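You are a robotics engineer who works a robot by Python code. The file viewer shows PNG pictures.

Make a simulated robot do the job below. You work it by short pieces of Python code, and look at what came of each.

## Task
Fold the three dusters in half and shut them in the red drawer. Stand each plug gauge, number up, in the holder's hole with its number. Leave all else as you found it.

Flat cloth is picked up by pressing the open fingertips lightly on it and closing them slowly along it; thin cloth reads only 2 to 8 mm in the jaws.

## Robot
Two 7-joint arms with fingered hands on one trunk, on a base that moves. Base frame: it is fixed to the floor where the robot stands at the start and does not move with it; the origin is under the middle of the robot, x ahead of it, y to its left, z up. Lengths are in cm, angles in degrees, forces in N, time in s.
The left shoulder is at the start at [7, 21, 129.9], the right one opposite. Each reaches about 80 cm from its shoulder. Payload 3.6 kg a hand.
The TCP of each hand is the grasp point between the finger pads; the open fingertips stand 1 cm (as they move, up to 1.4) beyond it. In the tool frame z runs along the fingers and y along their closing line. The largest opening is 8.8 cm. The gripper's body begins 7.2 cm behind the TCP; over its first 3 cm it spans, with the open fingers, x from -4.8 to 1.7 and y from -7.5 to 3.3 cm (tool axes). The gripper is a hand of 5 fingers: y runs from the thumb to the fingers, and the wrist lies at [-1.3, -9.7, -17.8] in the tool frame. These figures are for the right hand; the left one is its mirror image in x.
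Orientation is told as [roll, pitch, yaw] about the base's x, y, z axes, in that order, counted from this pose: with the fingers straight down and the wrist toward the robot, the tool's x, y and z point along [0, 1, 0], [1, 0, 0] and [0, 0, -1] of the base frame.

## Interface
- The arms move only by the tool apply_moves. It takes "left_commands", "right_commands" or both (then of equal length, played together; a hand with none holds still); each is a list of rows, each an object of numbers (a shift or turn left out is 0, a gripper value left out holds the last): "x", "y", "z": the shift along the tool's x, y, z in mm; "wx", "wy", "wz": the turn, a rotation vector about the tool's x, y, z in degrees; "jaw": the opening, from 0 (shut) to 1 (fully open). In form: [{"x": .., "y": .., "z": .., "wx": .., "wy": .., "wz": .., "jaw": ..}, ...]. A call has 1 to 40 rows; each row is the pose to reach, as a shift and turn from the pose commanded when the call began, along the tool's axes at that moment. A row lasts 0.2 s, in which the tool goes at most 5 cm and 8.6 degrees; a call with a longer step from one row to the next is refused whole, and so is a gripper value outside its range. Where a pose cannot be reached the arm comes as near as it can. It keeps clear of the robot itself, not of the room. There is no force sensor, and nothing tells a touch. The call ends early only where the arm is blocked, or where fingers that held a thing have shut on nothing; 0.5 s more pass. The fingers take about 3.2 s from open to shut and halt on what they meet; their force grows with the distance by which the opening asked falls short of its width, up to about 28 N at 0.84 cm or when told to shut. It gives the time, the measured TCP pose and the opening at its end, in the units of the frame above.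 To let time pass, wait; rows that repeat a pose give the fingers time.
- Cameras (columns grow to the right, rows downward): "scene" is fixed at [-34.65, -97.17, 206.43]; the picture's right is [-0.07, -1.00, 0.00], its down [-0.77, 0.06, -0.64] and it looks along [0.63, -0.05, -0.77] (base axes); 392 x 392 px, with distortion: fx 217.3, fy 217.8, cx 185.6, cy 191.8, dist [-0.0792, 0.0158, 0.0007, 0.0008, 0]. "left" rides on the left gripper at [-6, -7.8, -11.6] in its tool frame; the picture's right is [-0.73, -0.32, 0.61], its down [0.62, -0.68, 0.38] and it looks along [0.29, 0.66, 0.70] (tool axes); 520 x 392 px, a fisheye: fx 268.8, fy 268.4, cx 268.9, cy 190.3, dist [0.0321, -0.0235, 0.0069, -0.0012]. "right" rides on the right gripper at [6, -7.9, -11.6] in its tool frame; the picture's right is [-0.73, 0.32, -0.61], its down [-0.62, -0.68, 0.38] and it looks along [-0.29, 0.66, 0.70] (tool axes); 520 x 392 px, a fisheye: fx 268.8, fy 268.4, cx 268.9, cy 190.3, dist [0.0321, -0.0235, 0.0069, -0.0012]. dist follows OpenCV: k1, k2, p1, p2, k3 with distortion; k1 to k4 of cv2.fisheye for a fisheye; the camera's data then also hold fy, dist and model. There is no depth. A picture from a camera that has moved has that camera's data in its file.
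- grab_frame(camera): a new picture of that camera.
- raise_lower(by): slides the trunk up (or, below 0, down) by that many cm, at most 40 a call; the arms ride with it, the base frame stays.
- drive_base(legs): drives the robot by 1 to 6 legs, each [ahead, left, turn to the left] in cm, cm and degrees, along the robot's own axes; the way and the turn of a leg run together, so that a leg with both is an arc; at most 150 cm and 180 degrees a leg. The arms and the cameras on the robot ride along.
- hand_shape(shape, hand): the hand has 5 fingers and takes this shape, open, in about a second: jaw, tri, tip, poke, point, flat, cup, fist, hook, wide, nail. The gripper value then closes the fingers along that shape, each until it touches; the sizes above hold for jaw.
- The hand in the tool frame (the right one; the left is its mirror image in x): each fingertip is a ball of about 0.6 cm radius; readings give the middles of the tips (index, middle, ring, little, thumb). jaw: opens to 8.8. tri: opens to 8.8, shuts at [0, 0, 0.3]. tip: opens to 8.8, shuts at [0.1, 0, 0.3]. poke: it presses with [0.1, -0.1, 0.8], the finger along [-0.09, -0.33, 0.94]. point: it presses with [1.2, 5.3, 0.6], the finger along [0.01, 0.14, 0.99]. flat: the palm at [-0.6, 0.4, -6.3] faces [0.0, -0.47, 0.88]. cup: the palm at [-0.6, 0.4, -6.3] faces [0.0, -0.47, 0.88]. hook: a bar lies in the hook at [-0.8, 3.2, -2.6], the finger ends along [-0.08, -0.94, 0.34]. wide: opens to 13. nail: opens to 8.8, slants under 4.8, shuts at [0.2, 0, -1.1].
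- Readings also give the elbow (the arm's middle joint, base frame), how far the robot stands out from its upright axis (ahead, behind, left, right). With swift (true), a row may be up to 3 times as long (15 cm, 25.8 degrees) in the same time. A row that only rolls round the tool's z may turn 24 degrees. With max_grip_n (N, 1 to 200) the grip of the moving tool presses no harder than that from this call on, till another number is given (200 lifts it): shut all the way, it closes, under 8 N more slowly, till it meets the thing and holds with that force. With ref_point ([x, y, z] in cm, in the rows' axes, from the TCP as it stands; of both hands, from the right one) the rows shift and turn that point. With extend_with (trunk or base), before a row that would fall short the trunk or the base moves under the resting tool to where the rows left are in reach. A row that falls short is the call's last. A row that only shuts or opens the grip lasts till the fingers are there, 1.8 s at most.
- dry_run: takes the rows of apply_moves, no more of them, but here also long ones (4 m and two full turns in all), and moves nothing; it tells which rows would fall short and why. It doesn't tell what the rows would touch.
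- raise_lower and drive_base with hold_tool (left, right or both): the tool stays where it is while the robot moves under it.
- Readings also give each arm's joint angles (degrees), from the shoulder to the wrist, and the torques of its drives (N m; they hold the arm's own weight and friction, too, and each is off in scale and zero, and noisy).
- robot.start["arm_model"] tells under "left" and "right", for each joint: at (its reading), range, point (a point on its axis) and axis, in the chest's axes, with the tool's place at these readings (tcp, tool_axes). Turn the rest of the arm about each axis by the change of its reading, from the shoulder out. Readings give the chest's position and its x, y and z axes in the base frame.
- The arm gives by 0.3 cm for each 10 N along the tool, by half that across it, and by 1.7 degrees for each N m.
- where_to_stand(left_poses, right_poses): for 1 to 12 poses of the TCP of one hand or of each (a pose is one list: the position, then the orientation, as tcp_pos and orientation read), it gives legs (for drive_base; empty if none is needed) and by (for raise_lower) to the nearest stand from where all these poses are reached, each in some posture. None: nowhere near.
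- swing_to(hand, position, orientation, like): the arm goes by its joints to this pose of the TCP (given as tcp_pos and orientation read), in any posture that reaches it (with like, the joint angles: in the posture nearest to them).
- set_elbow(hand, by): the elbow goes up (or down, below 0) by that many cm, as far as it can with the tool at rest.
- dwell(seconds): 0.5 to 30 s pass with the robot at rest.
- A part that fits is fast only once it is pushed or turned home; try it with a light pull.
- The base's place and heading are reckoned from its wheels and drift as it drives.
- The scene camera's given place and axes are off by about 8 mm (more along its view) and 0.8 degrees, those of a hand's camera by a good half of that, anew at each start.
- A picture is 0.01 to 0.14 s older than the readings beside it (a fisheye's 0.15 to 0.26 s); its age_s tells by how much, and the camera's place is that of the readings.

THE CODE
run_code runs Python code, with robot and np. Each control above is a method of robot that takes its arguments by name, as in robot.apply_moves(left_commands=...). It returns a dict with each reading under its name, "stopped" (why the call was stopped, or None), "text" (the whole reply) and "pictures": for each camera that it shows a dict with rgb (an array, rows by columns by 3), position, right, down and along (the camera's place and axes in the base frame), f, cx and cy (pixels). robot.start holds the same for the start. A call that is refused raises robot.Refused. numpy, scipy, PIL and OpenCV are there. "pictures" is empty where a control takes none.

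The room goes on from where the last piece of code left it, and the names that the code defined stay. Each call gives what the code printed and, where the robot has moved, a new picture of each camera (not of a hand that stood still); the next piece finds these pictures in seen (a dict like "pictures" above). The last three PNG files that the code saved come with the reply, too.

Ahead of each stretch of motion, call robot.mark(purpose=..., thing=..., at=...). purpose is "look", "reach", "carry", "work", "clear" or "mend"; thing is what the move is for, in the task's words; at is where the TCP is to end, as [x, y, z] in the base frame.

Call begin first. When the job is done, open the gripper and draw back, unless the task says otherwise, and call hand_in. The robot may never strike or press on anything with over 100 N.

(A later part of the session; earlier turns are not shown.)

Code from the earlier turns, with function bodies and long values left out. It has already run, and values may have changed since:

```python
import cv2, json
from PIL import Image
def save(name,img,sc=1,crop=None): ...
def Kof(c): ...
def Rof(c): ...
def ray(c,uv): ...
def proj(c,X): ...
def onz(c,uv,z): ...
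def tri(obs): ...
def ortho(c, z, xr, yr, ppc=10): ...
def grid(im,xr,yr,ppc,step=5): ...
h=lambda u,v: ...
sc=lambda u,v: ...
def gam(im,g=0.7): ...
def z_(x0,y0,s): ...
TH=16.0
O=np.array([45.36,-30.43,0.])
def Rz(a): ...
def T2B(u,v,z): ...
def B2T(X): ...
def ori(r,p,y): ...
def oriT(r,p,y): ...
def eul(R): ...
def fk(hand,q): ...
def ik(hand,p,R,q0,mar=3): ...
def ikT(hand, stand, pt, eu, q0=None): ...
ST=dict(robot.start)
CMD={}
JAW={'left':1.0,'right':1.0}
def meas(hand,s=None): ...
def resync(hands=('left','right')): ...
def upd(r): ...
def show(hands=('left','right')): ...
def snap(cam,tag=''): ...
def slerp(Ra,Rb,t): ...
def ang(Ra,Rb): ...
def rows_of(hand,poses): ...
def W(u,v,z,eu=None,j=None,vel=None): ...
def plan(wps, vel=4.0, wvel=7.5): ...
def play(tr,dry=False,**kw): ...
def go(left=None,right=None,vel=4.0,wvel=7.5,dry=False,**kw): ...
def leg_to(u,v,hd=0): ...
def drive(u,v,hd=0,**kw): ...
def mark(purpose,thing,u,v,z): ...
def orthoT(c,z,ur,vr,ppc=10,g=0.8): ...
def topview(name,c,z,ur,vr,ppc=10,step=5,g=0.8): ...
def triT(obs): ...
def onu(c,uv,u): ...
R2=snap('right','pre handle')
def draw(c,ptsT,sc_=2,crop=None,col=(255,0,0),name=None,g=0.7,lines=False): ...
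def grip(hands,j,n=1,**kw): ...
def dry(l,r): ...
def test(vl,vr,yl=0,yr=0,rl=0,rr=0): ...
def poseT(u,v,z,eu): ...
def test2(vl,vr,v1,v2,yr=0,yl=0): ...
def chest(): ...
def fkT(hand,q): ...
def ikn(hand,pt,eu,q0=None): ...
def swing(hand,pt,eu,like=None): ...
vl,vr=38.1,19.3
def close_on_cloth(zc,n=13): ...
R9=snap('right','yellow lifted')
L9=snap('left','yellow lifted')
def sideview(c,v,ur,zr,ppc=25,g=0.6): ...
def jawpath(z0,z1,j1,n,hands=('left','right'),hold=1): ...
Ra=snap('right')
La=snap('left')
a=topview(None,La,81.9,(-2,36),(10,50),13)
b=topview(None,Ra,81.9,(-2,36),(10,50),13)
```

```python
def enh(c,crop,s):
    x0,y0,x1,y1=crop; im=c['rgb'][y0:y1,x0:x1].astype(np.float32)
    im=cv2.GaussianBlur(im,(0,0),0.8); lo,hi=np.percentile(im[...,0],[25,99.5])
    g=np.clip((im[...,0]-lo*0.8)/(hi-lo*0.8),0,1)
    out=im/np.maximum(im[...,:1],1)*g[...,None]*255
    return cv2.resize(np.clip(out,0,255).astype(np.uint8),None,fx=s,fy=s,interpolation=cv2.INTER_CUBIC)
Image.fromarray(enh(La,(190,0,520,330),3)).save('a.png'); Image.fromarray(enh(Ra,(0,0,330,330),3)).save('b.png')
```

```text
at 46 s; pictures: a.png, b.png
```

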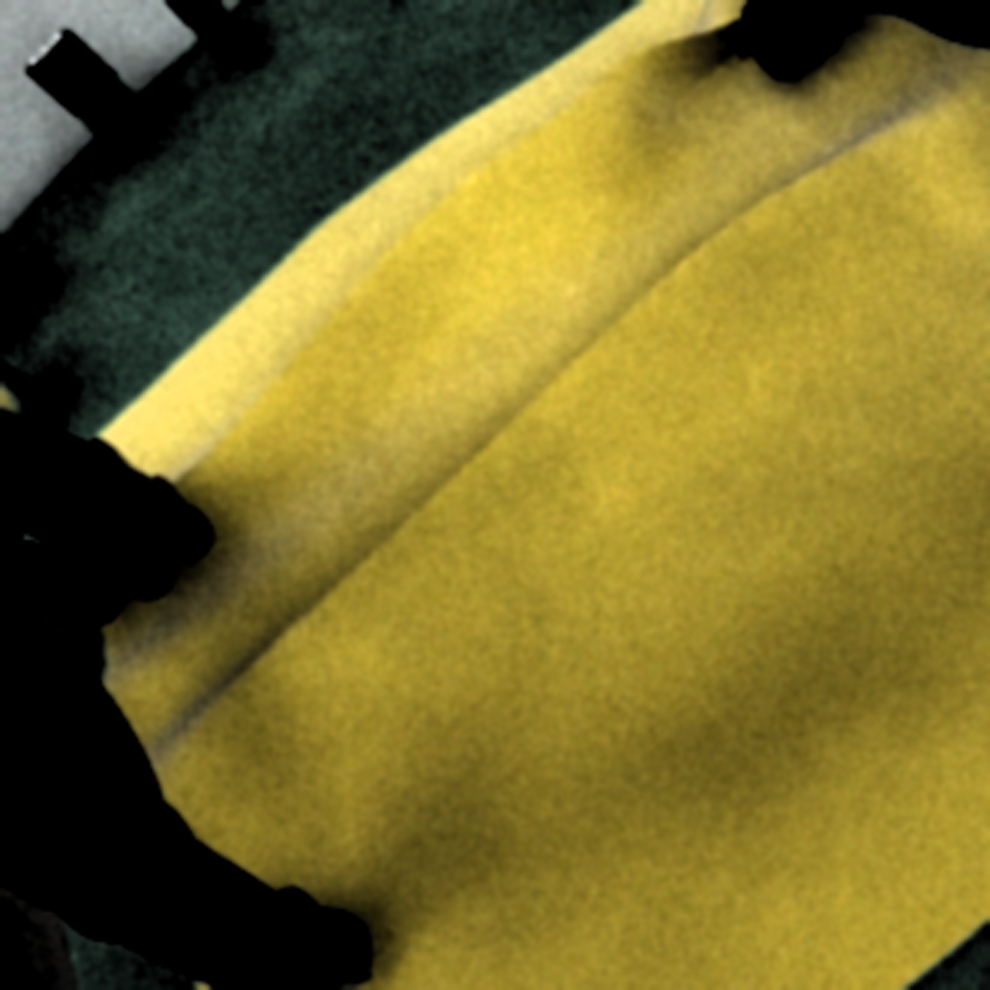

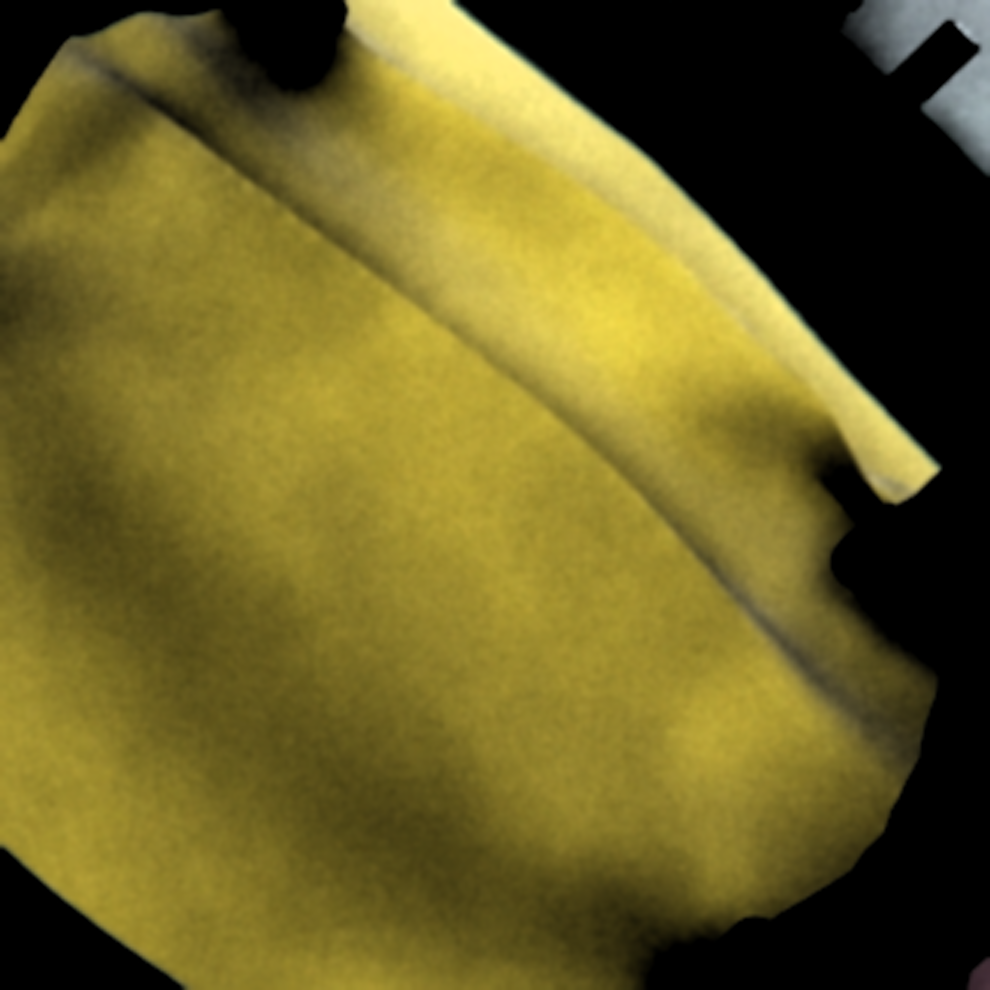

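```python
mark('mend','yellow duster',15.1,vl,82.8)
go([W(14.1,vl,84.8,vel=1.5),W(15.1,vl,85.2,j=0.43),W(15.1,vl,83.5,vel=1.2),W(15.1,vl,82.85,vel=0.5)],[W(13.5,vr,84.8,vel=1.5),W(14.6,vr,85.2,j=0.43),W(14.6,vr,83.5,vel=1.2),W(14.6,vr,82.85,vel=0.5)])
show()
Ra=snap('right'); La=snap('left')
jawpath(82.85,82.85,1.1/8.8,2,hold=0)
show(); print(ST['left_fingertips'],ST['right_fingertips'])
Rb=snap('right'); Lb=snap('left')
Image.fromarray(np.hstack([gam(La['rgb']),gam(Ra['rgb'])])).save('a.png')
Image.fromarray(np.hstack([cv2.resize(gam(Lb['rgb'],.55)[150:330,170:340],None,fx=3,fy=3,interpolation=cv2.INTER_CUBIC),cv2.resize(gam(Rb['rgb'],.55)[150:330,190:360],None,fx=3,fy=3,interpolation=cv2.INTER_CUBIC)])).save('b.png')
```

```text
left T [15.12 38.1  83.06] eul [-0.2 -0.3 -0.1] err [ 0.02 -0.    0.21] gap 3.71 q [31.7, 10.2, -30.8, 62.0, 8.0, -51.8, 26.5] tq [10.61, -0.19, 2.01, 2.17, 0.07, -0.17, -0.11]
right T [14.63 19.33 83.08] eul [-0.1  0.1 -0.1] err [0.03 0.03 0.23] gap 3.71 q [34.9, -0.1, -37.0, 55.6, -2.1, -54.3, 38.6] tq [10.39, -2.53, 1.17, 2.97, 0.09, 0.18, -0.02]
base T [-47.67  23.59] 0.5 chest z 129.97 t 49.6
left T [15.17 38.11 83.02] eul [-0.2 -0.4 -0.1] err [0.07 0.01 0.17] gap 0.9 q [31.6, 10.3, -30.8, 62.1, 7.9, -51.7, 26.5] tq [10.4, 0.35, 1.91, 2.91, 0.17, -0.26, -0.09]
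right T [14.62 19.28 83.01] eul [-0.1  0.  -0.1] err [ 0.02 -0.02  0.16] gap 0.99 q [34.7, 0.0, -37.0, 55.9, -2.2, -54.2, 38.7] tq [10.14, -1.65, 1.25, 3.39, 0.0, 0.11, -0.02]
base T [-47.67  23.59] 0.5 chest z 129.96 t 51.6
[[-0.53, 0.81, 0.34], [0.86, 0.9, 0.23], [2.31, 0.68, 0.01], [3.62, 0.8, -1.05], [-0.09, -0.27, 0.0]] [[0.46, 1.02, 0.3], [-0.9, 0.87, 0.16], [-2.22, 0.64, 0.13], [-3.48, 0.78, -0.95], [0.25, -0.18, -0.08]]
at 52 s; pictures: scene, right, left, a.png, b.png
```

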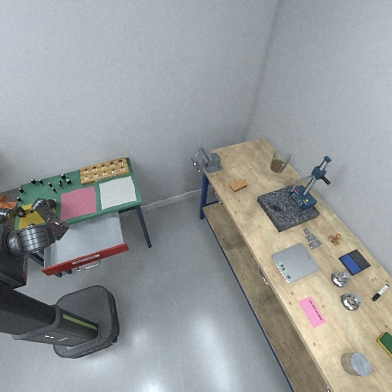

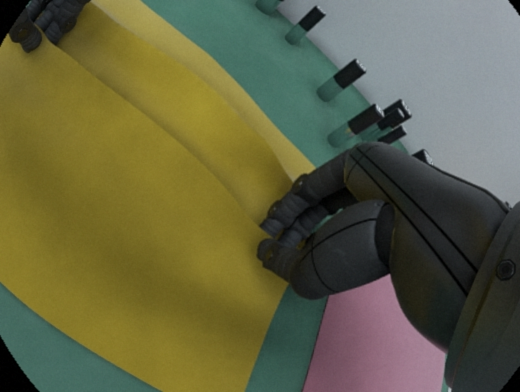

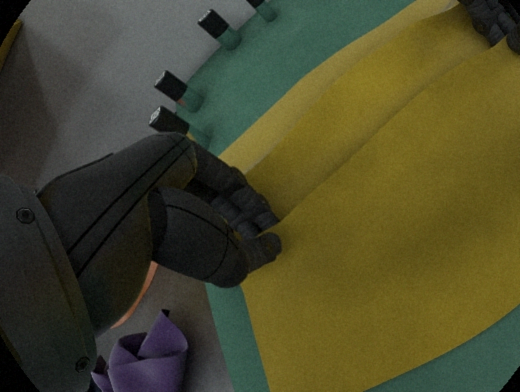

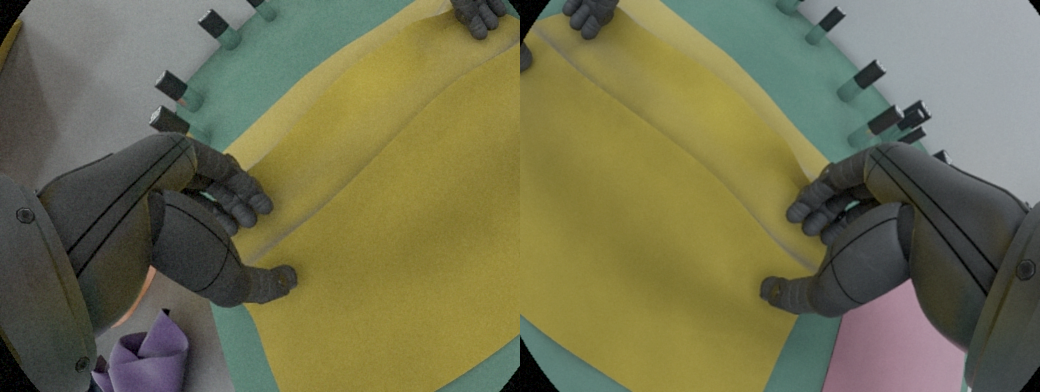

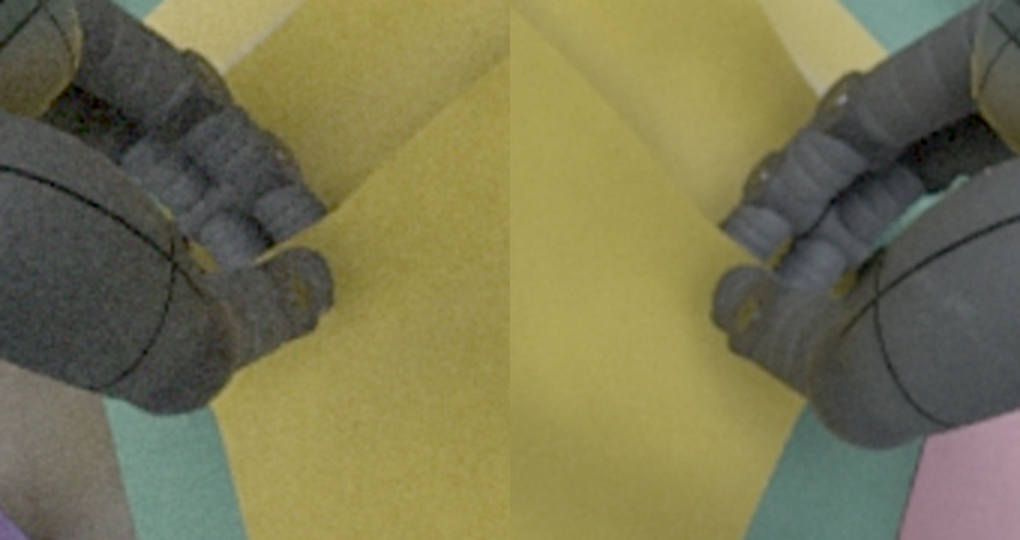

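```python
def zoom2(Lc,Rc,name='b.png'):
    Image.fromarray(np.hstack([cv2.resize(gam(Lc['rgb'],.55)[150:330,170:340],None,fx=3,fy=3,interpolation=cv2.INTER_CUBIC),cv2.resize(gam(Rc['rgb'],.55)[150:330,190:360],None,fx=3,fy=3,interpolation=cv2.INTER_CUBIC)])).save(name)
try: jawpath(82.85,83.05,0.45/8.8,1,hold=0)
except RuntimeError as e: print(e)
show(); print(ST['left_fingertips'],ST['right_fingertips'])
Rb=snap('right'); Lb=snap('left'); zoom2(Lb,Rb)
```

```text
left T [15.13 38.13 83.05] eul [-0.2 -0.3 -0.1] err [0.03 0.03 0.  ] gap 0.61 q [31.5, 10.3, -30.8, 62.5, 7.9, -52.1, 26.6] tq [11.65, -0.35, 2.1, 3.57, 0.17, 0.02, -0.05]
right T [14.66 19.29 83.07] eul [-0.1  0.  -0.1] err [ 0.06 -0.01  0.02] gap 0.48 q [34.7, 0.1, -36.9, 56.3, -2.1, -54.5, 38.6] tq [11.75, -2.12, 1.49, 3.75, -0.2, 0.22, -0.01]
base T [-47.67  23.59] 0.6 chest z 129.94 t 52.8
[[-0.54, 0.72, 0.24], [0.94, 0.66, 0.23], [2.27, 0.41, 0.02], [3.6, 0.51, -0.95], [-0.04, -0.57, 0.16]] [[0.44, 0.74, 0.33], [-0.89, 0.66, 0.24], [-2.28, 0.32, 0.18], [-3.45, 0.41, -1.06], [0.1, -0.55, 0.13]]
at 53 s; pictures: scene, right, b.png
```

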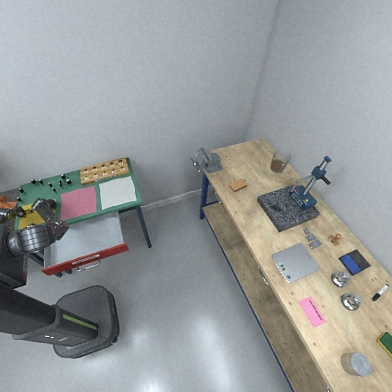

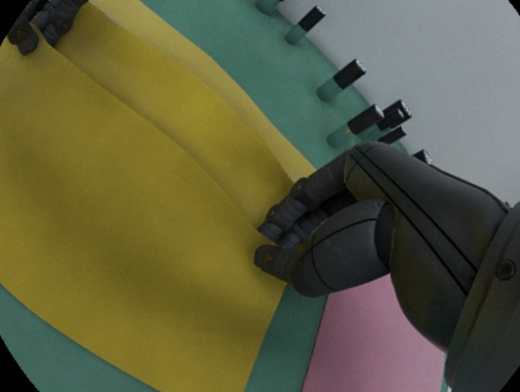

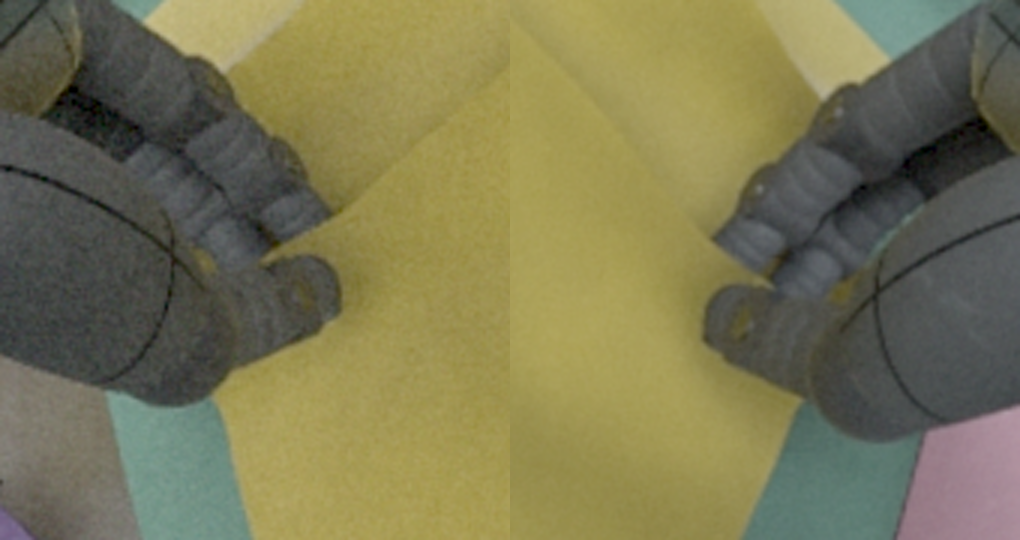

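```python
mark('work','yellow duster',15.1,vl,86)
try: go([W(15.1,vl,85.5,vel=0.9)],[W(14.6,vr,85.5,vel=0.9)])
except RuntimeError as e: print(e)
show(); print(ST['left_fingertips'],ST['right_fingertips'])
Rb=snap('right'); Lb=snap('left'); zoom2(Lb,Rb)
```

```text
left T [15.07 38.12 85.44] eul [-0.2 -0.2 -0.1] err [-0.03  0.02 -0.06] gap 0.13 q [31.3, 11.5, -30.2, 68.1, 8.6, -57.0, 26.4] tq [13.92, 0.32, 2.96, 4.68, -0.06, 0.42, -0.02]
right T [14.63 19.32 85.51] eul [-0.1  0.1 -0.1] err [0.03 0.02 0.01] gap 0.26 q [34.3, 1.1, -36.4, 62.3, -1.2, -59.6, 37.4] tq [13.0, -1.96, 1.9, 4.65, -0.24, 0.38, 0.01]
base T [-47.67  23.59] 0.5 chest z 129.95 t 54.1
[[-0.58, 0.64, 0.32], [0.89, 0.82, 0.37], [2.34, 0.1, 0.01], [3.57, 0.43, -1.0], [0.03, -0.61, 0.27]] [[0.42, 0.53, 0.29], [-0.89, 0.66, 0.24], [-2.31, 0.11, 0.05], [-3.51, 0.32, -0.97], [0.02, -0.68, 0.17]]
at 54 s; pictures: scene, right, left, b.png
```

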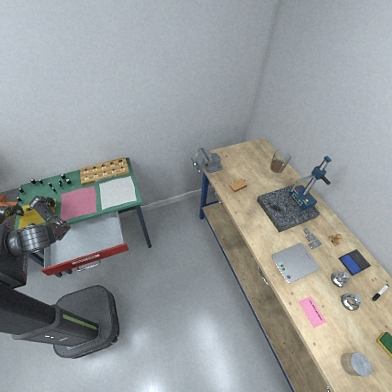

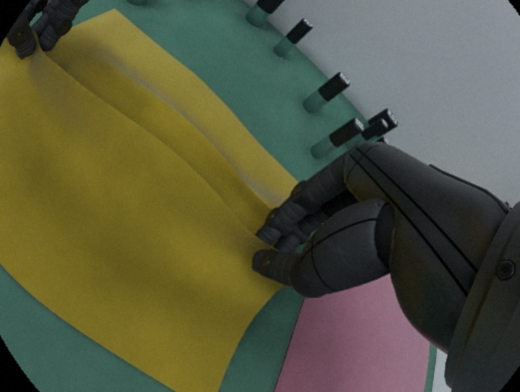

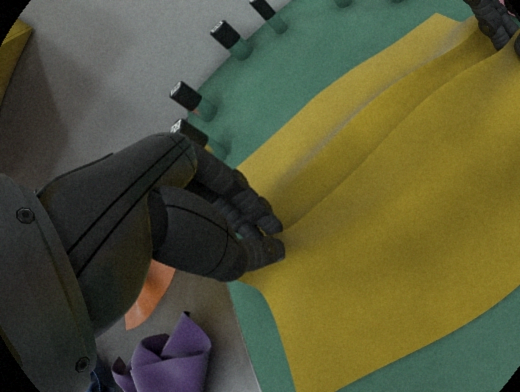

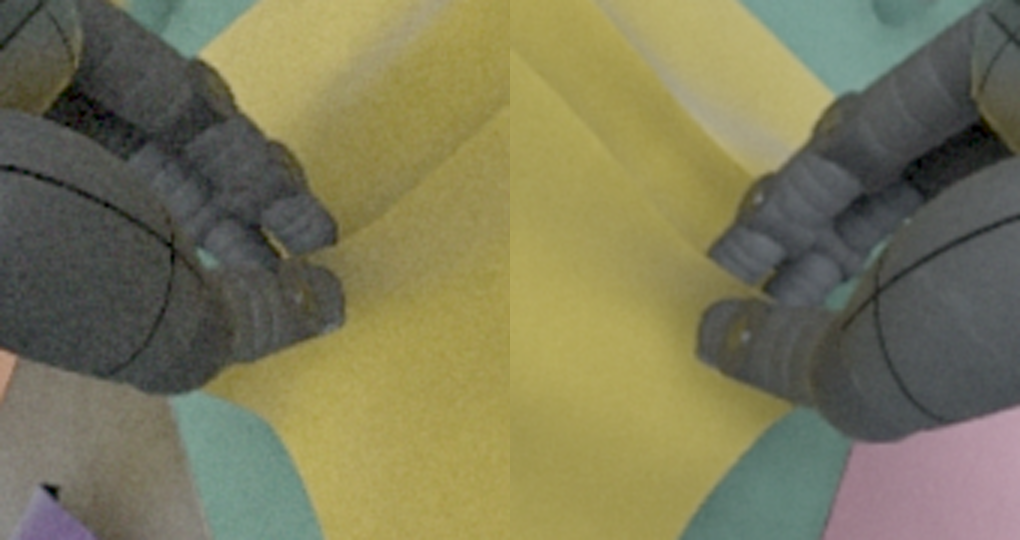

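```python
mark('work','yellow duster',12,vl,97)
try: go([W(15.0,vl-0.1,91,(0,-3,0),vel=1.3),W(11,vl-0.15,97,(0,-8,0),vel=1.5)],[W(14.7,vr+0.1,91,(0,-3,0),vel=1.3),W(11,vr+0.15,97,(0,-8,0),vel=1.5)])
except RuntimeError as e: print(e)
show(); print(ST['left_fingertips'],ST['right_fingertips'])
Rb=snap('right','y hang'); Lb=snap('left','y hang'); Image.fromarray(np.hstack([gam(Lb['rgb']),gam(Rb['rgb'])])).save('a.png')
save('b.png',gam(snap('scene')['rgb']),8,(0,150,110,260))
```

```text
left T [10.98 38.03 96.9 ] eul [ 0.1 -8.2  0. ] err [-0.02  0.08 -0.1 ] gap 0.03 q [25.0, 18.7, -28.6, 100.7, 6.0, -73.7, 31.2] tq [12.31, 0.16, 3.49, 4.34, -0.16, 0.52, -0.02]
right T [11.04 19.51 97.03] eul [-0.1 -7.8  0. ] err [0.04 0.06 0.03] gap 0.26 q [29.6, 6.9, -37.3, 94.3, -4.4, -78.3, 38.9] tq [10.56, -1.24, 2.71, 4.66, -0.27, 0.4, 0.0]
base T [-47.67  23.59] 0.6 chest z 129.97 t 57.1
[[-0.56, 0.53, 0.28], [0.92, 0.64, 0.25], [2.28, 0.14, -0.04], [3.51, 0.29, -1.07], [0.12, -0.65, 0.23]] [[0.42, 0.53, 0.29], [-0.89, 0.66, 0.24], [-2.31, 0.11, 0.05], [-3.51, 0.32, -0.97], [0.02, -0.68, 0.17]]
at 58 s; pictures: scene, right, left, a.png, b.png
```

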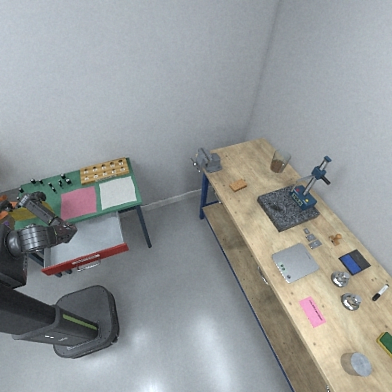

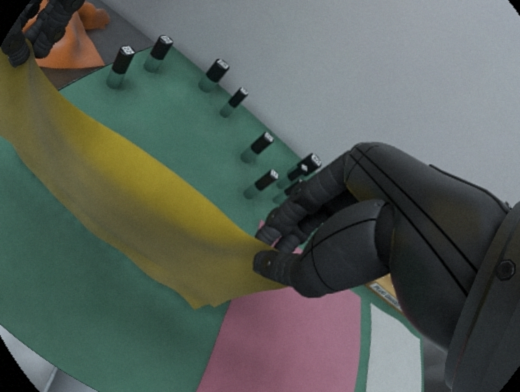

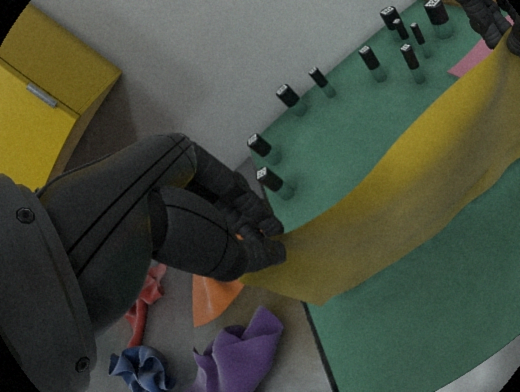

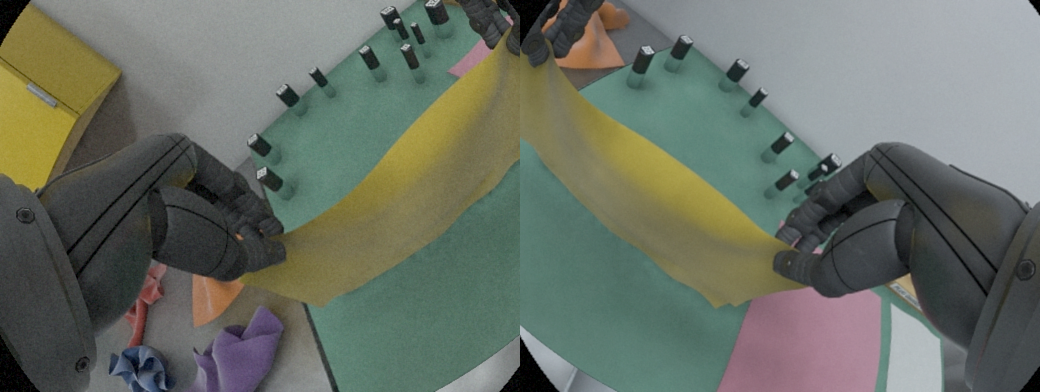

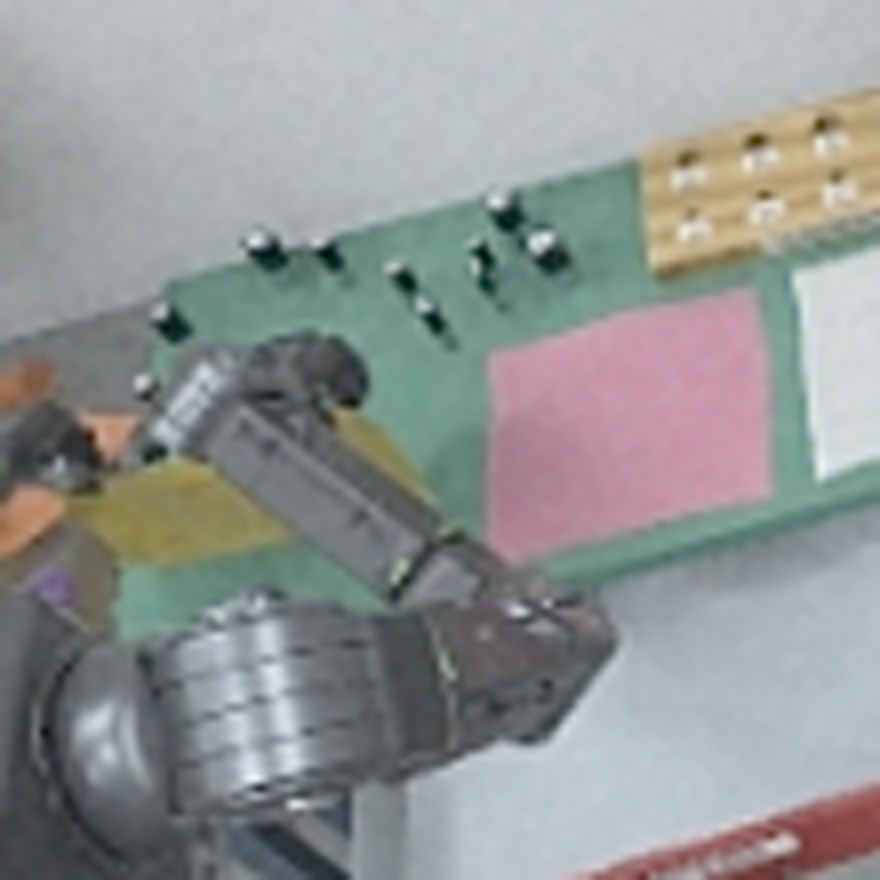

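```python
print('bottom corners on u=11',onu(Rb,[(196,307),(211,306),(160,281),(80,224),(20,152)],11),onu(Lb,[(321,305),(400,266),(480,197)],11))
hw=(vl-vr)/2-0.15
def both(u,vc,z,eu=None,j=None,vel=None,hw_=None):
    w=hw if hw_ is None else hw_
    return W(u,vc+w,z,eu,j,vel),W(u,vc-w,z,eu,j,vel)
def go2(lst,**kw): return go([a for a,b in lst],[b for a,b in lst],**kw)
path=[both(0,27.5,97,(0,-8,0),vel=2.2),both(-7,22,95,(0,-7,0),vel=2.2),both(-15,11,92.5,(0,-4,0),vel=2.2),both(-18,10.5,89,(0,-2,0),vel=1.5)]
go2(path+[both(-22,10.5,85.5,(0,0,0)),both(-8,10.5,72.5,(0,5,0))],dry=True)
```

```text
bottom corners on u=11 [[11.   16.39 82.59]
 [11.   15.93 84.93]
 [11.   20.97 83.31]
 [11.   30.15 82.48]
 [11.   38.56 85.02]] [[11.   41.69 85.86]
 [11.   34.09 83.24]
 [11.   24.48 83.85]]
26 rows: every row is in reach
left fingertips at the last pose, as now bent (base frame): [[32.8, -13.9, 72.0], [32.6, -12.5, 72.0], [31.7, -11.3, 72.4], [31.6, -10.0, 73.4], [31.5, -13.8, 72.1]]
right fingertips at the last pose, as now bent (base frame): [[37.8, -30.8, 72.2], [38.3, -32.1, 72.2], [38.1, -33.6, 72.5], [38.7, -34.7, 73.5], [36.7, -31.6, 72.4]]
at 58 s; pictures: scene
```

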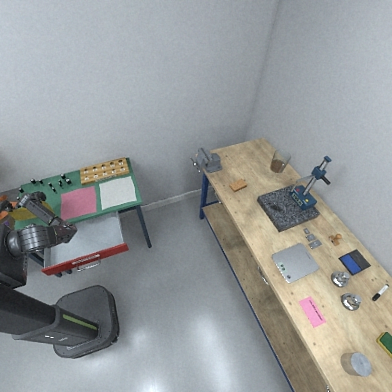

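```python
mark('carry','yellow duster',-18,10.5+hw,89)
try: go2(path)
except RuntimeError as e: print(e)
show()
Rc=snap('right','y over drawer'); Lc=snap('left','y over drawer'); Image.fromarray(gam(Lc['rgb'])).resize((1040,784),Image.BICUBIC).save('a.png'); Image.fromarray(gam(Rc['rgb'])).resize((1040,784),Image.BICUBIC).save('b.png')
```

```text
left T [-18.03  19.79  88.89] eul [-0.1 -2.4  0.1] err [-0.03  0.04 -0.11] gap 0.03 q [91.1, -21.7, -143.8, 119.3, 40.6, -81.2, 162.4] tq [10.75, 0.29, 3.62, 1.04, -0.13, -0.6, 0.01]
right T [-17.98   1.21  89.05] eul [ 0.  -2.2  0.2] err [ 0.02 -0.04  0.05] gap 0.26 q [-40.9, 20.4, -3.2, 139.3, 0.0, -58.6, 20.9] tq [-2.31, 1.97, 1.27, 5.27, -0.19, 0.52, 0.03]
base T [-47.67  23.59] 0.5 chest z 130.04 t 63.4
at 64 s; pictures: scene, right, left, a.png, b.png
```

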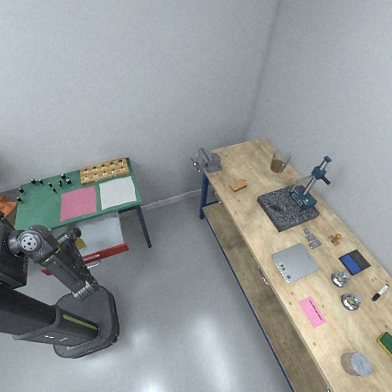

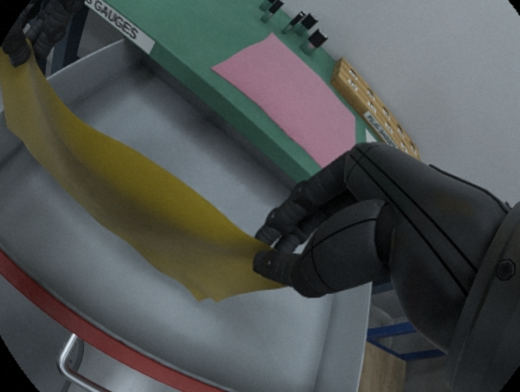

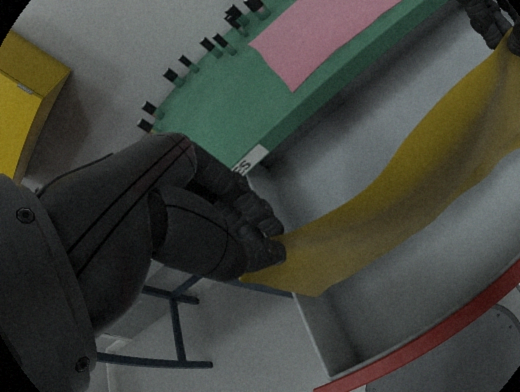

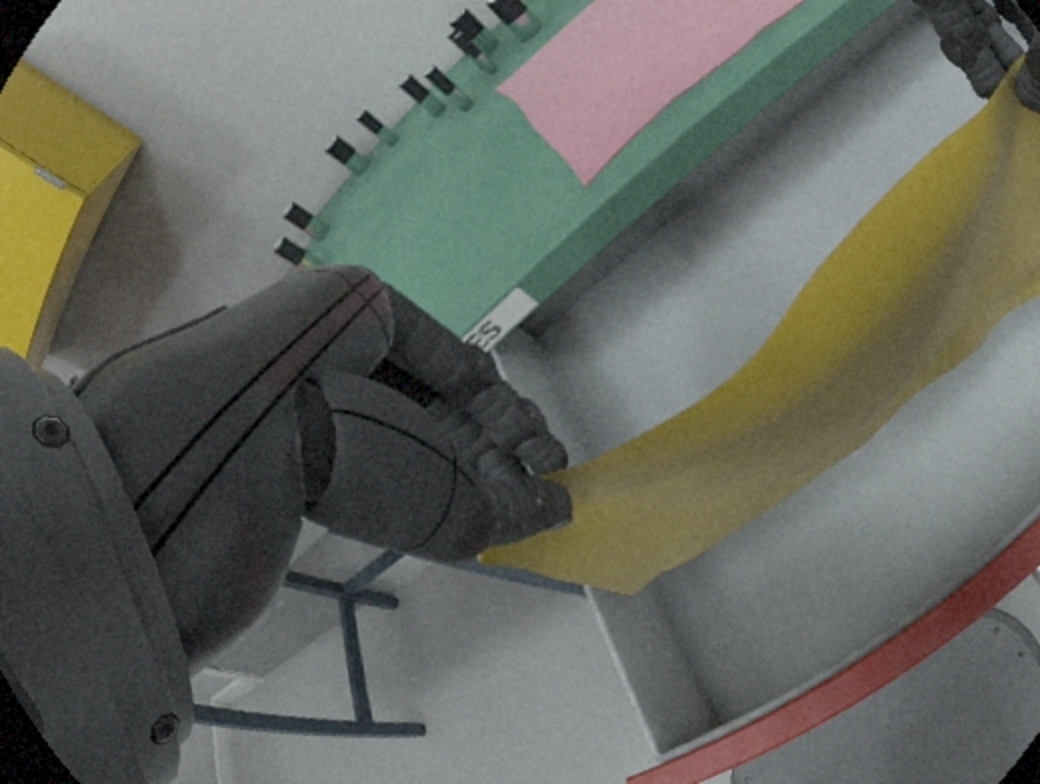

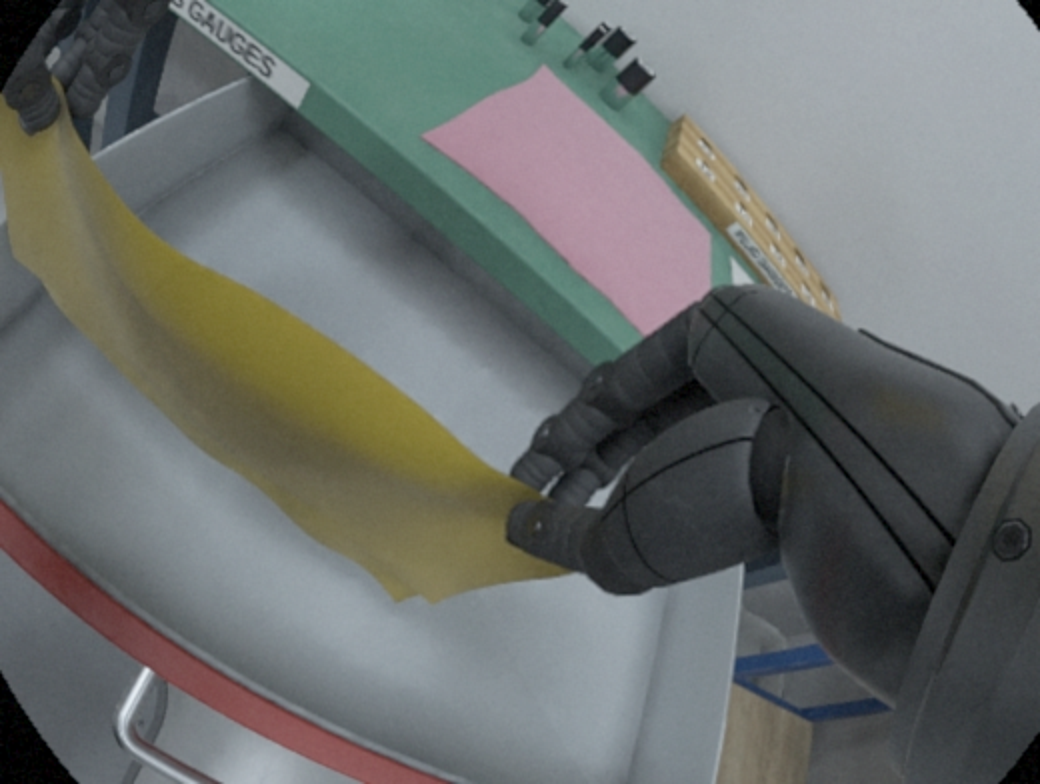

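```python
print(ST['left_elbow'],B2T(ST['left_elbow']))
print('back-left floor',triT([(Lc,h(537,337)),(Rc,h(288,124))]))
for zf in (70.0,70.5,71,71.5):
    print(zf,'left line L',B2T(onz(Lc,[h(718,726),h(660,600),h(560,380)],zf))[:,:2].ravel(),'R',B2T(onz(Rc,[h(200,178),h(10,328),h(288,124)],zf))[:,:2].ravel(),'right line',B2T(onz(Rc,[h(665,600),h(637,780)],zf))[:,:2].ravel(),'back',B2T(onz(Rc,[h(430,250),h(560,365)],zf))[:,0],B2T(onz(Lc,[h(700,200),h(900,45)],zf))[:,0])
for zt in (76,76.5,77,77.5):
    print(zt,'left top L',B2T(onz(Lc,[h(660,752),h(590,590),h(493,352)],zt))[:,:2].ravel(),'R',B2T(onz(Rc,[h(250,79),h(95,158)],zt))[:,:2].ravel(),'right top',B2T(onz(Rc,[h(742,570),h(718,780)],zt))[:,:2].ravel())
print('front inner top',B2T(onz(Lc,[h(800,705),h(1000,550)],77))[:,0],B2T(onz(Rc,[h(100,585),h(400,758)],77))[:,0])
print('pink NL',triT([(Lc,h(585,185)),(Rc,h(421,136))]),'FL',triT([(Lc,h(497,90)),(Rc,h(544,65))]))
```

```text
[24.8, -3.4, 128.2] [-12.31  31.65 128.2 ]
back-left floor (array([ 9.91, 25.61, 68.99]), array([ 0.6,  0.7,  0.5, -0.7]))
70.0 left line L [-25.08  25.5  -16.61  25.46   3.07  25.11] R [ -2.13  24.7  -19.46  24.53   8.53  24.95] right line [ -5.69 -25.5  -21.46 -27.23] back [8.16 8.09] [8.53 7.24]
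70.5 left line L [-25.1   25.31 -16.77  25.27   2.58  24.93] R [ -2.53  24.42 -19.58  24.25   7.95  24.65] right line [ -6.03 -24.96 -21.54 -26.66] back [7.59 7.53] [7.95 6.68]
71 left line L [-25.13  25.11 -16.93  25.08   2.09  24.74] R [ -2.93  24.13 -19.69  23.96   7.38  24.36] right line [ -6.37 -24.42 -21.62 -26.1 ] back [7.02 6.96] [7.37 6.13]
71.5 left line L [-25.15  24.92 -17.09  24.88   1.61  24.55] R [ -3.33  23.84 -19.8   23.68   6.81  24.07] right line [ -6.71 -23.88 -21.7  -25.53] back [6.45 6.4 ] [6.8  5.57]
76 left top L [-25.31  26.31 -16.05  26.48   4.08  26.76] R [  2.72  26.56 -10.91  26.54] right top [ -2.66 -28.12 -20.66 -29.35]
76.5 left top L [-25.33  26.05 -16.26  26.22   3.46  26.49] R [  2.12  26.16 -11.23  26.15] right top [ -3.14 -27.4  -20.78 -28.6 ]
77 left top L [-25.35  25.8  -16.48  25.96   2.83  26.22] R [  1.53  25.77 -11.54  25.75] right top [ -3.63 -26.68 -20.89 -27.85]
77.5 left top L [-25.38  25.54 -16.69  25.7    2.2   25.95] R [  0.93  25.37 -11.86  25.35] right top [ -4.11 -25.95 -21.01 -27.1 ]
front inner top [-26.22 -25.72] [-26.23 -25.88]
pink NL (array([ 3.68, 13.35, 81.2 ]), array([ 1.6,  1.7,  1.4, -1.8])) FL (array([27.7 , 12.8 , 81.89]), array([ 1. ,  1. ,  0.9, -1.1]))
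at 64 s; pictures: none, as the robot has not moved
```

```python
print(onu(R2,[h(761,722),h(400,500),h(100,255)],1.1))
def laypath(vc,u0=-21.5,zf=70.6,hw_=None):
    return [both(u0,vc,zf+15.3,(0,0,0),vel=1.6,hw_=hw_),both(u0+1.6,vc,zf+12.6,vel=1.3,hw_=hw_),both(u0+5.0,vc,zf+9.2,vel=1.3,hw_=hw_),both(u0+9.2,vc,zf+5.4,(0,3,0),vel=1.3,hw_=hw_),both(u0+12.6,vc,zf+2.9,(0,5,0),vel=1.3,hw_=hw_),both(u0+14,vc,zf+2.1,(0,5,0),vel=1.0,hw_=hw_)]
lp=laypath(10.5)
r=go2(lp,dry=True)
if 'every row' in r['text']:
    mark('carry','yellow duster',-7.5,10.5+hw,72.7)
    try: go2(lp)
    except RuntimeError as e: print(e)
    show()
    Rc=snap('right','y laid'); Lc=snap('left','y laid')
    a=topview(None,Lc,71,(-28,6),(-10,30),13); b=topview(None,Rc,71,(-28,6),(-10,30),13)
    Image.fromarray(np.hstack([a,b])).save('c.png')
```

```text
[[  1.1  -26.03  69.72]
 [  1.1    1.72  69.95]
 [  1.1   17.46  69.7 ]]
20 rows: left hand would fall short: row 3, 4, 5, 6 (row 3: joint 2, 3, 6 at its end (1 is at the shoulder); short by 0.9 cm and 0.0 degrees; another posture of the arm reaches the last pose; with extend_with the robot looks for a place from which the rows are in reach)
left fingertips at the last pose, as now bent (base frame): [[33.3, -13.8, 72.2], [33.1, -12.4, 72.2], [32.2, -11.2, 72.6], [32.1, -9.9, 73.6], [32.0, -13.6, 72.3]]
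right fingertips at the last pose, as now bent (base frame): [[38.2, -30.7, 72.4], [38.7, -32.0, 72.4], [38.6, -33.5, 72.7], [39.2, -34.5, 73.7], [37.1, -31.5, 72.6]]
at 64 s; pictures: scene
```

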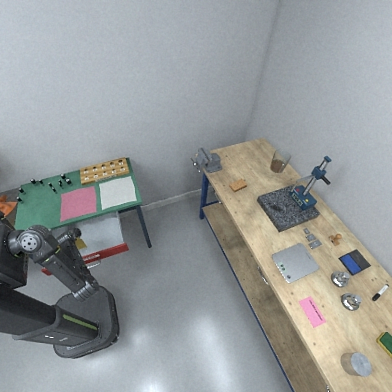

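```python
def laypath(vc,u0=-21.5,zf=70.5,hw_=None,p0=0):
    return [both(u0,vc,zf+15.3,(0,p0,0),vel=1.6,hw_=hw_),both(u0+1.6,vc,zf+12.6,(0,p0*0.8,0),vel=1.3,hw_=hw_),both(u0+5.0,vc,zf+9.2,(0,p0*0.4,0),vel=1.3,hw_=hw_),both(u0+9.2,vc,zf+5.4,(0,0,0),vel=1.3,hw_=hw_),both(u0+12.6,vc,zf+2.9,(0,3,0),vel=1.3,hw_=hw_),both(u0+14,vc,zf+2.1,(0,4,0),vel=1.0,hw_=hw_)]
def ok(tr):
    t=robot.dry_run(**{hnd+'_commands':rows_of(hnd,tr[hnd][:40]) for hnd in tr})['text']; print(len(next(iter(tr.values()))),t.split('\n')[0][:300]); return 'every row' in t
def plan2(lst,**kw): return plan({'left':[a for a,b in lst],'right':[b for a,b in lst]},**kw)
for p0 in (-5,-9):
    tr=plan2(laypath(10.6,p0=p0))
    if ok(tr): break
else: tr=None
if tr:
    mark('carry','yellow duster',-7.5,10.6+hw,72.6)
    try: play(tr)
    except RuntimeError as e: print(e)
    show()
    Rc=snap('right','y laid'); Lc=snap('left','y laid')
    a=topview(None,Lc,71,(-28,6),(-10,30),13); b=topview(None,Rc,71,(-28,6),(-10,30),13)
    Image.fromarray(np.hstack([a,b])).save('c.png')
```

```text
20 left hand would fall short: row 2, 3, 4, 5, 6, 7, 8, 9 (row 2: joint 2, 3, 6 at its end (1 is at the shoulder); short by 1.6 cm and 1.0 degrees; another posture of the arm reaches the last pose; with extend_with the robot looks for a place from which the rows are in reach)
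20 left hand would fall short: row 1, 2, 3, 4, 5, 6, 7, 8, 9, 10 (row 1: joint 2, 3, 6 at its end (1 is at the shoulder); short by 0.4 cm and 1.0 degrees; another posture of the arm reaches the last pose; with extend_with the robot looks for a place from which the rows are in reach)
at 64 s; pictures: scene
```

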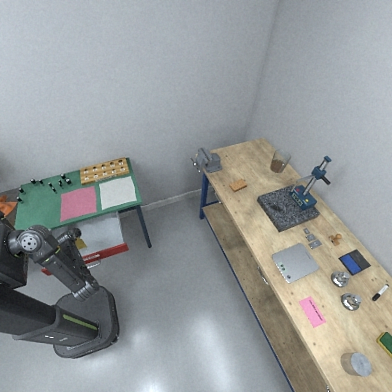

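```python
for p0 in (2,4,6):
    tr=plan2(laypath(10.6,p0=p0))
    if ok(tr): break
else: tr=None
if tr:
    mark('carry','yellow duster',-7.5,10.6+hw,72.6)
    try: play(tr)
    except RuntimeError as e: print(e)
    show()
    Rc=snap('right','y laid'); Lc=snap('left','y laid')
    a=topview(None,Lc,71,(-28,6),(-10,30),13); b=topview(None,Rc,71,(-28,6),(-10,30),13)
    Image.fromarray(np.hstack([a,b])).save('c.png')
```

```text
20 every row is in reach
left T [-7.52 19.92 72.48] eul [0.  3.8 0.1] err [-0.02  0.07 -0.12] gap 0.03 q [49.2, 4.3, -117.5, 73.4, 13.5, -62.6, 111.5] tq [10.61, -2.27, 4.39, 1.49, -0.33, -0.09, 0.01]
right T [-7.49  1.41 72.72] eul [ 0.1  3.9 -0.1] err [0.01 0.06 0.12] gap 0.26 q [-12.2, 15.4, -11.5, 92.5, 2.8, -45.4, 17.6] tq [3.73, 1.89, 1.48, 4.42, -0.08, 0.5, 0.02]
base T [-47.67  23.59] 0.6 chest z 129.95 t 68.5
at 68 s; pictures: scene, right, left, c.png
```

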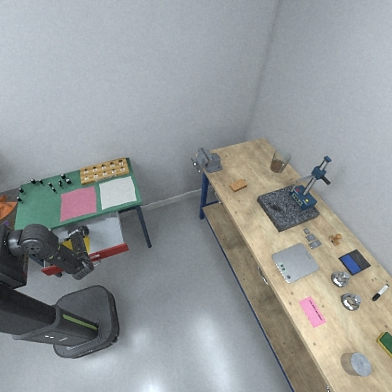

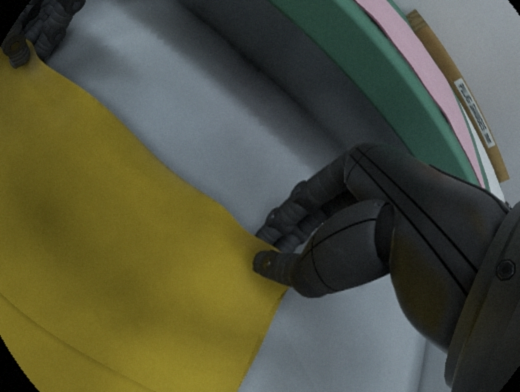

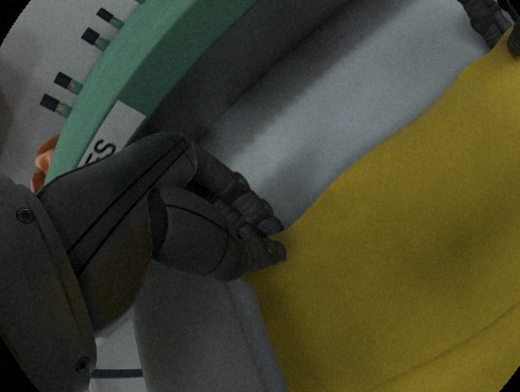

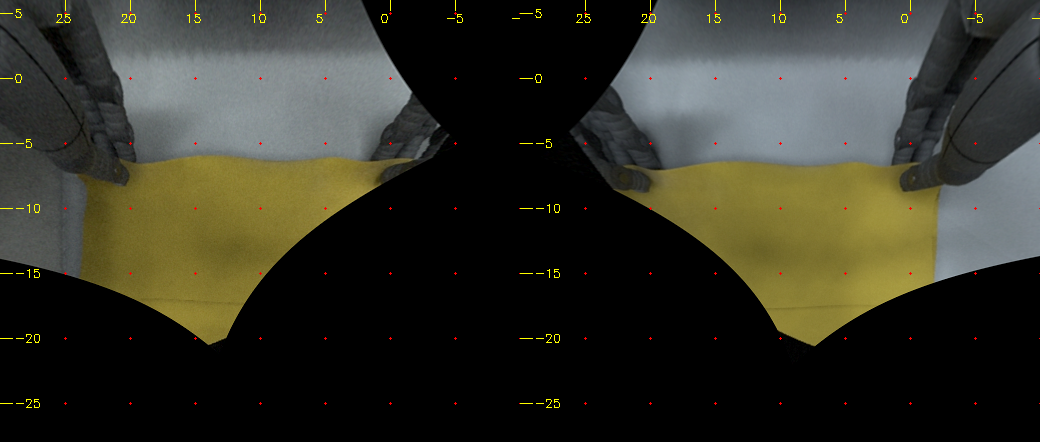

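```python
vc=10.6
up=[both(-10.5,vc,74.8,(0,3,0),vel=1.6),both(-16,vc,79.6,(0,2,0),vel=1.6),both(-19.3,vc,82.6,(0,2,0),vel=1.3),both(-20.8,vc,83.4,(0,2,0),vel=0.9)]
tr=plan2(up)
if ok(tr):
    mark('mend','yellow duster',-20.8,vc+hw,83.4)
    try: play(tr)
    except RuntimeError as e: print(e)
    show()
    Rc=snap('right','y relift'); Lc=snap('left','y relift')
    a=topview(None,Lc,70.6,(-28,0),(-8,28),14); b=topview(None,Rc,70.6,(-28,0),(-8,28),14)
    Image.fromarray(np.hstack([a,b])).save('c.png')
    save('a.png',gam(Lc['rgb'],.6),3,(200,60,520,392)); save('b.png',gam(Rc['rgb'],.6),3,(0,60,320,392))
```

```text
14 every row is in reach
left T [-20.77  19.85  83.29] eul [-0.   2.3 -0.1] err [ 0.03 -0.   -0.11] gap 0.03 q [78.6, -18.7, -146.7, 112.2, 35.1, -80.6, 158.2] tq [10.38, -1.67, 4.08, 1.17, -0.03, -0.38, -0.05]
right T [-20.78   1.37  83.49] eul [ 0.1  2.2 -0.1] err [0.02 0.02 0.09] gap 0.26 q [-43.2, 18.9, -5.0, 131.0, -1.8, -52.4, 21.2] tq [-2.86, 2.17, 1.02, 5.01, -0.08, 0.39, -0.01]
base T [-47.67  23.59] 0.6 chest z 129.98 t 71.8
at 72 s; pictures: scene, right, left, c.png, a.png, b.png
```

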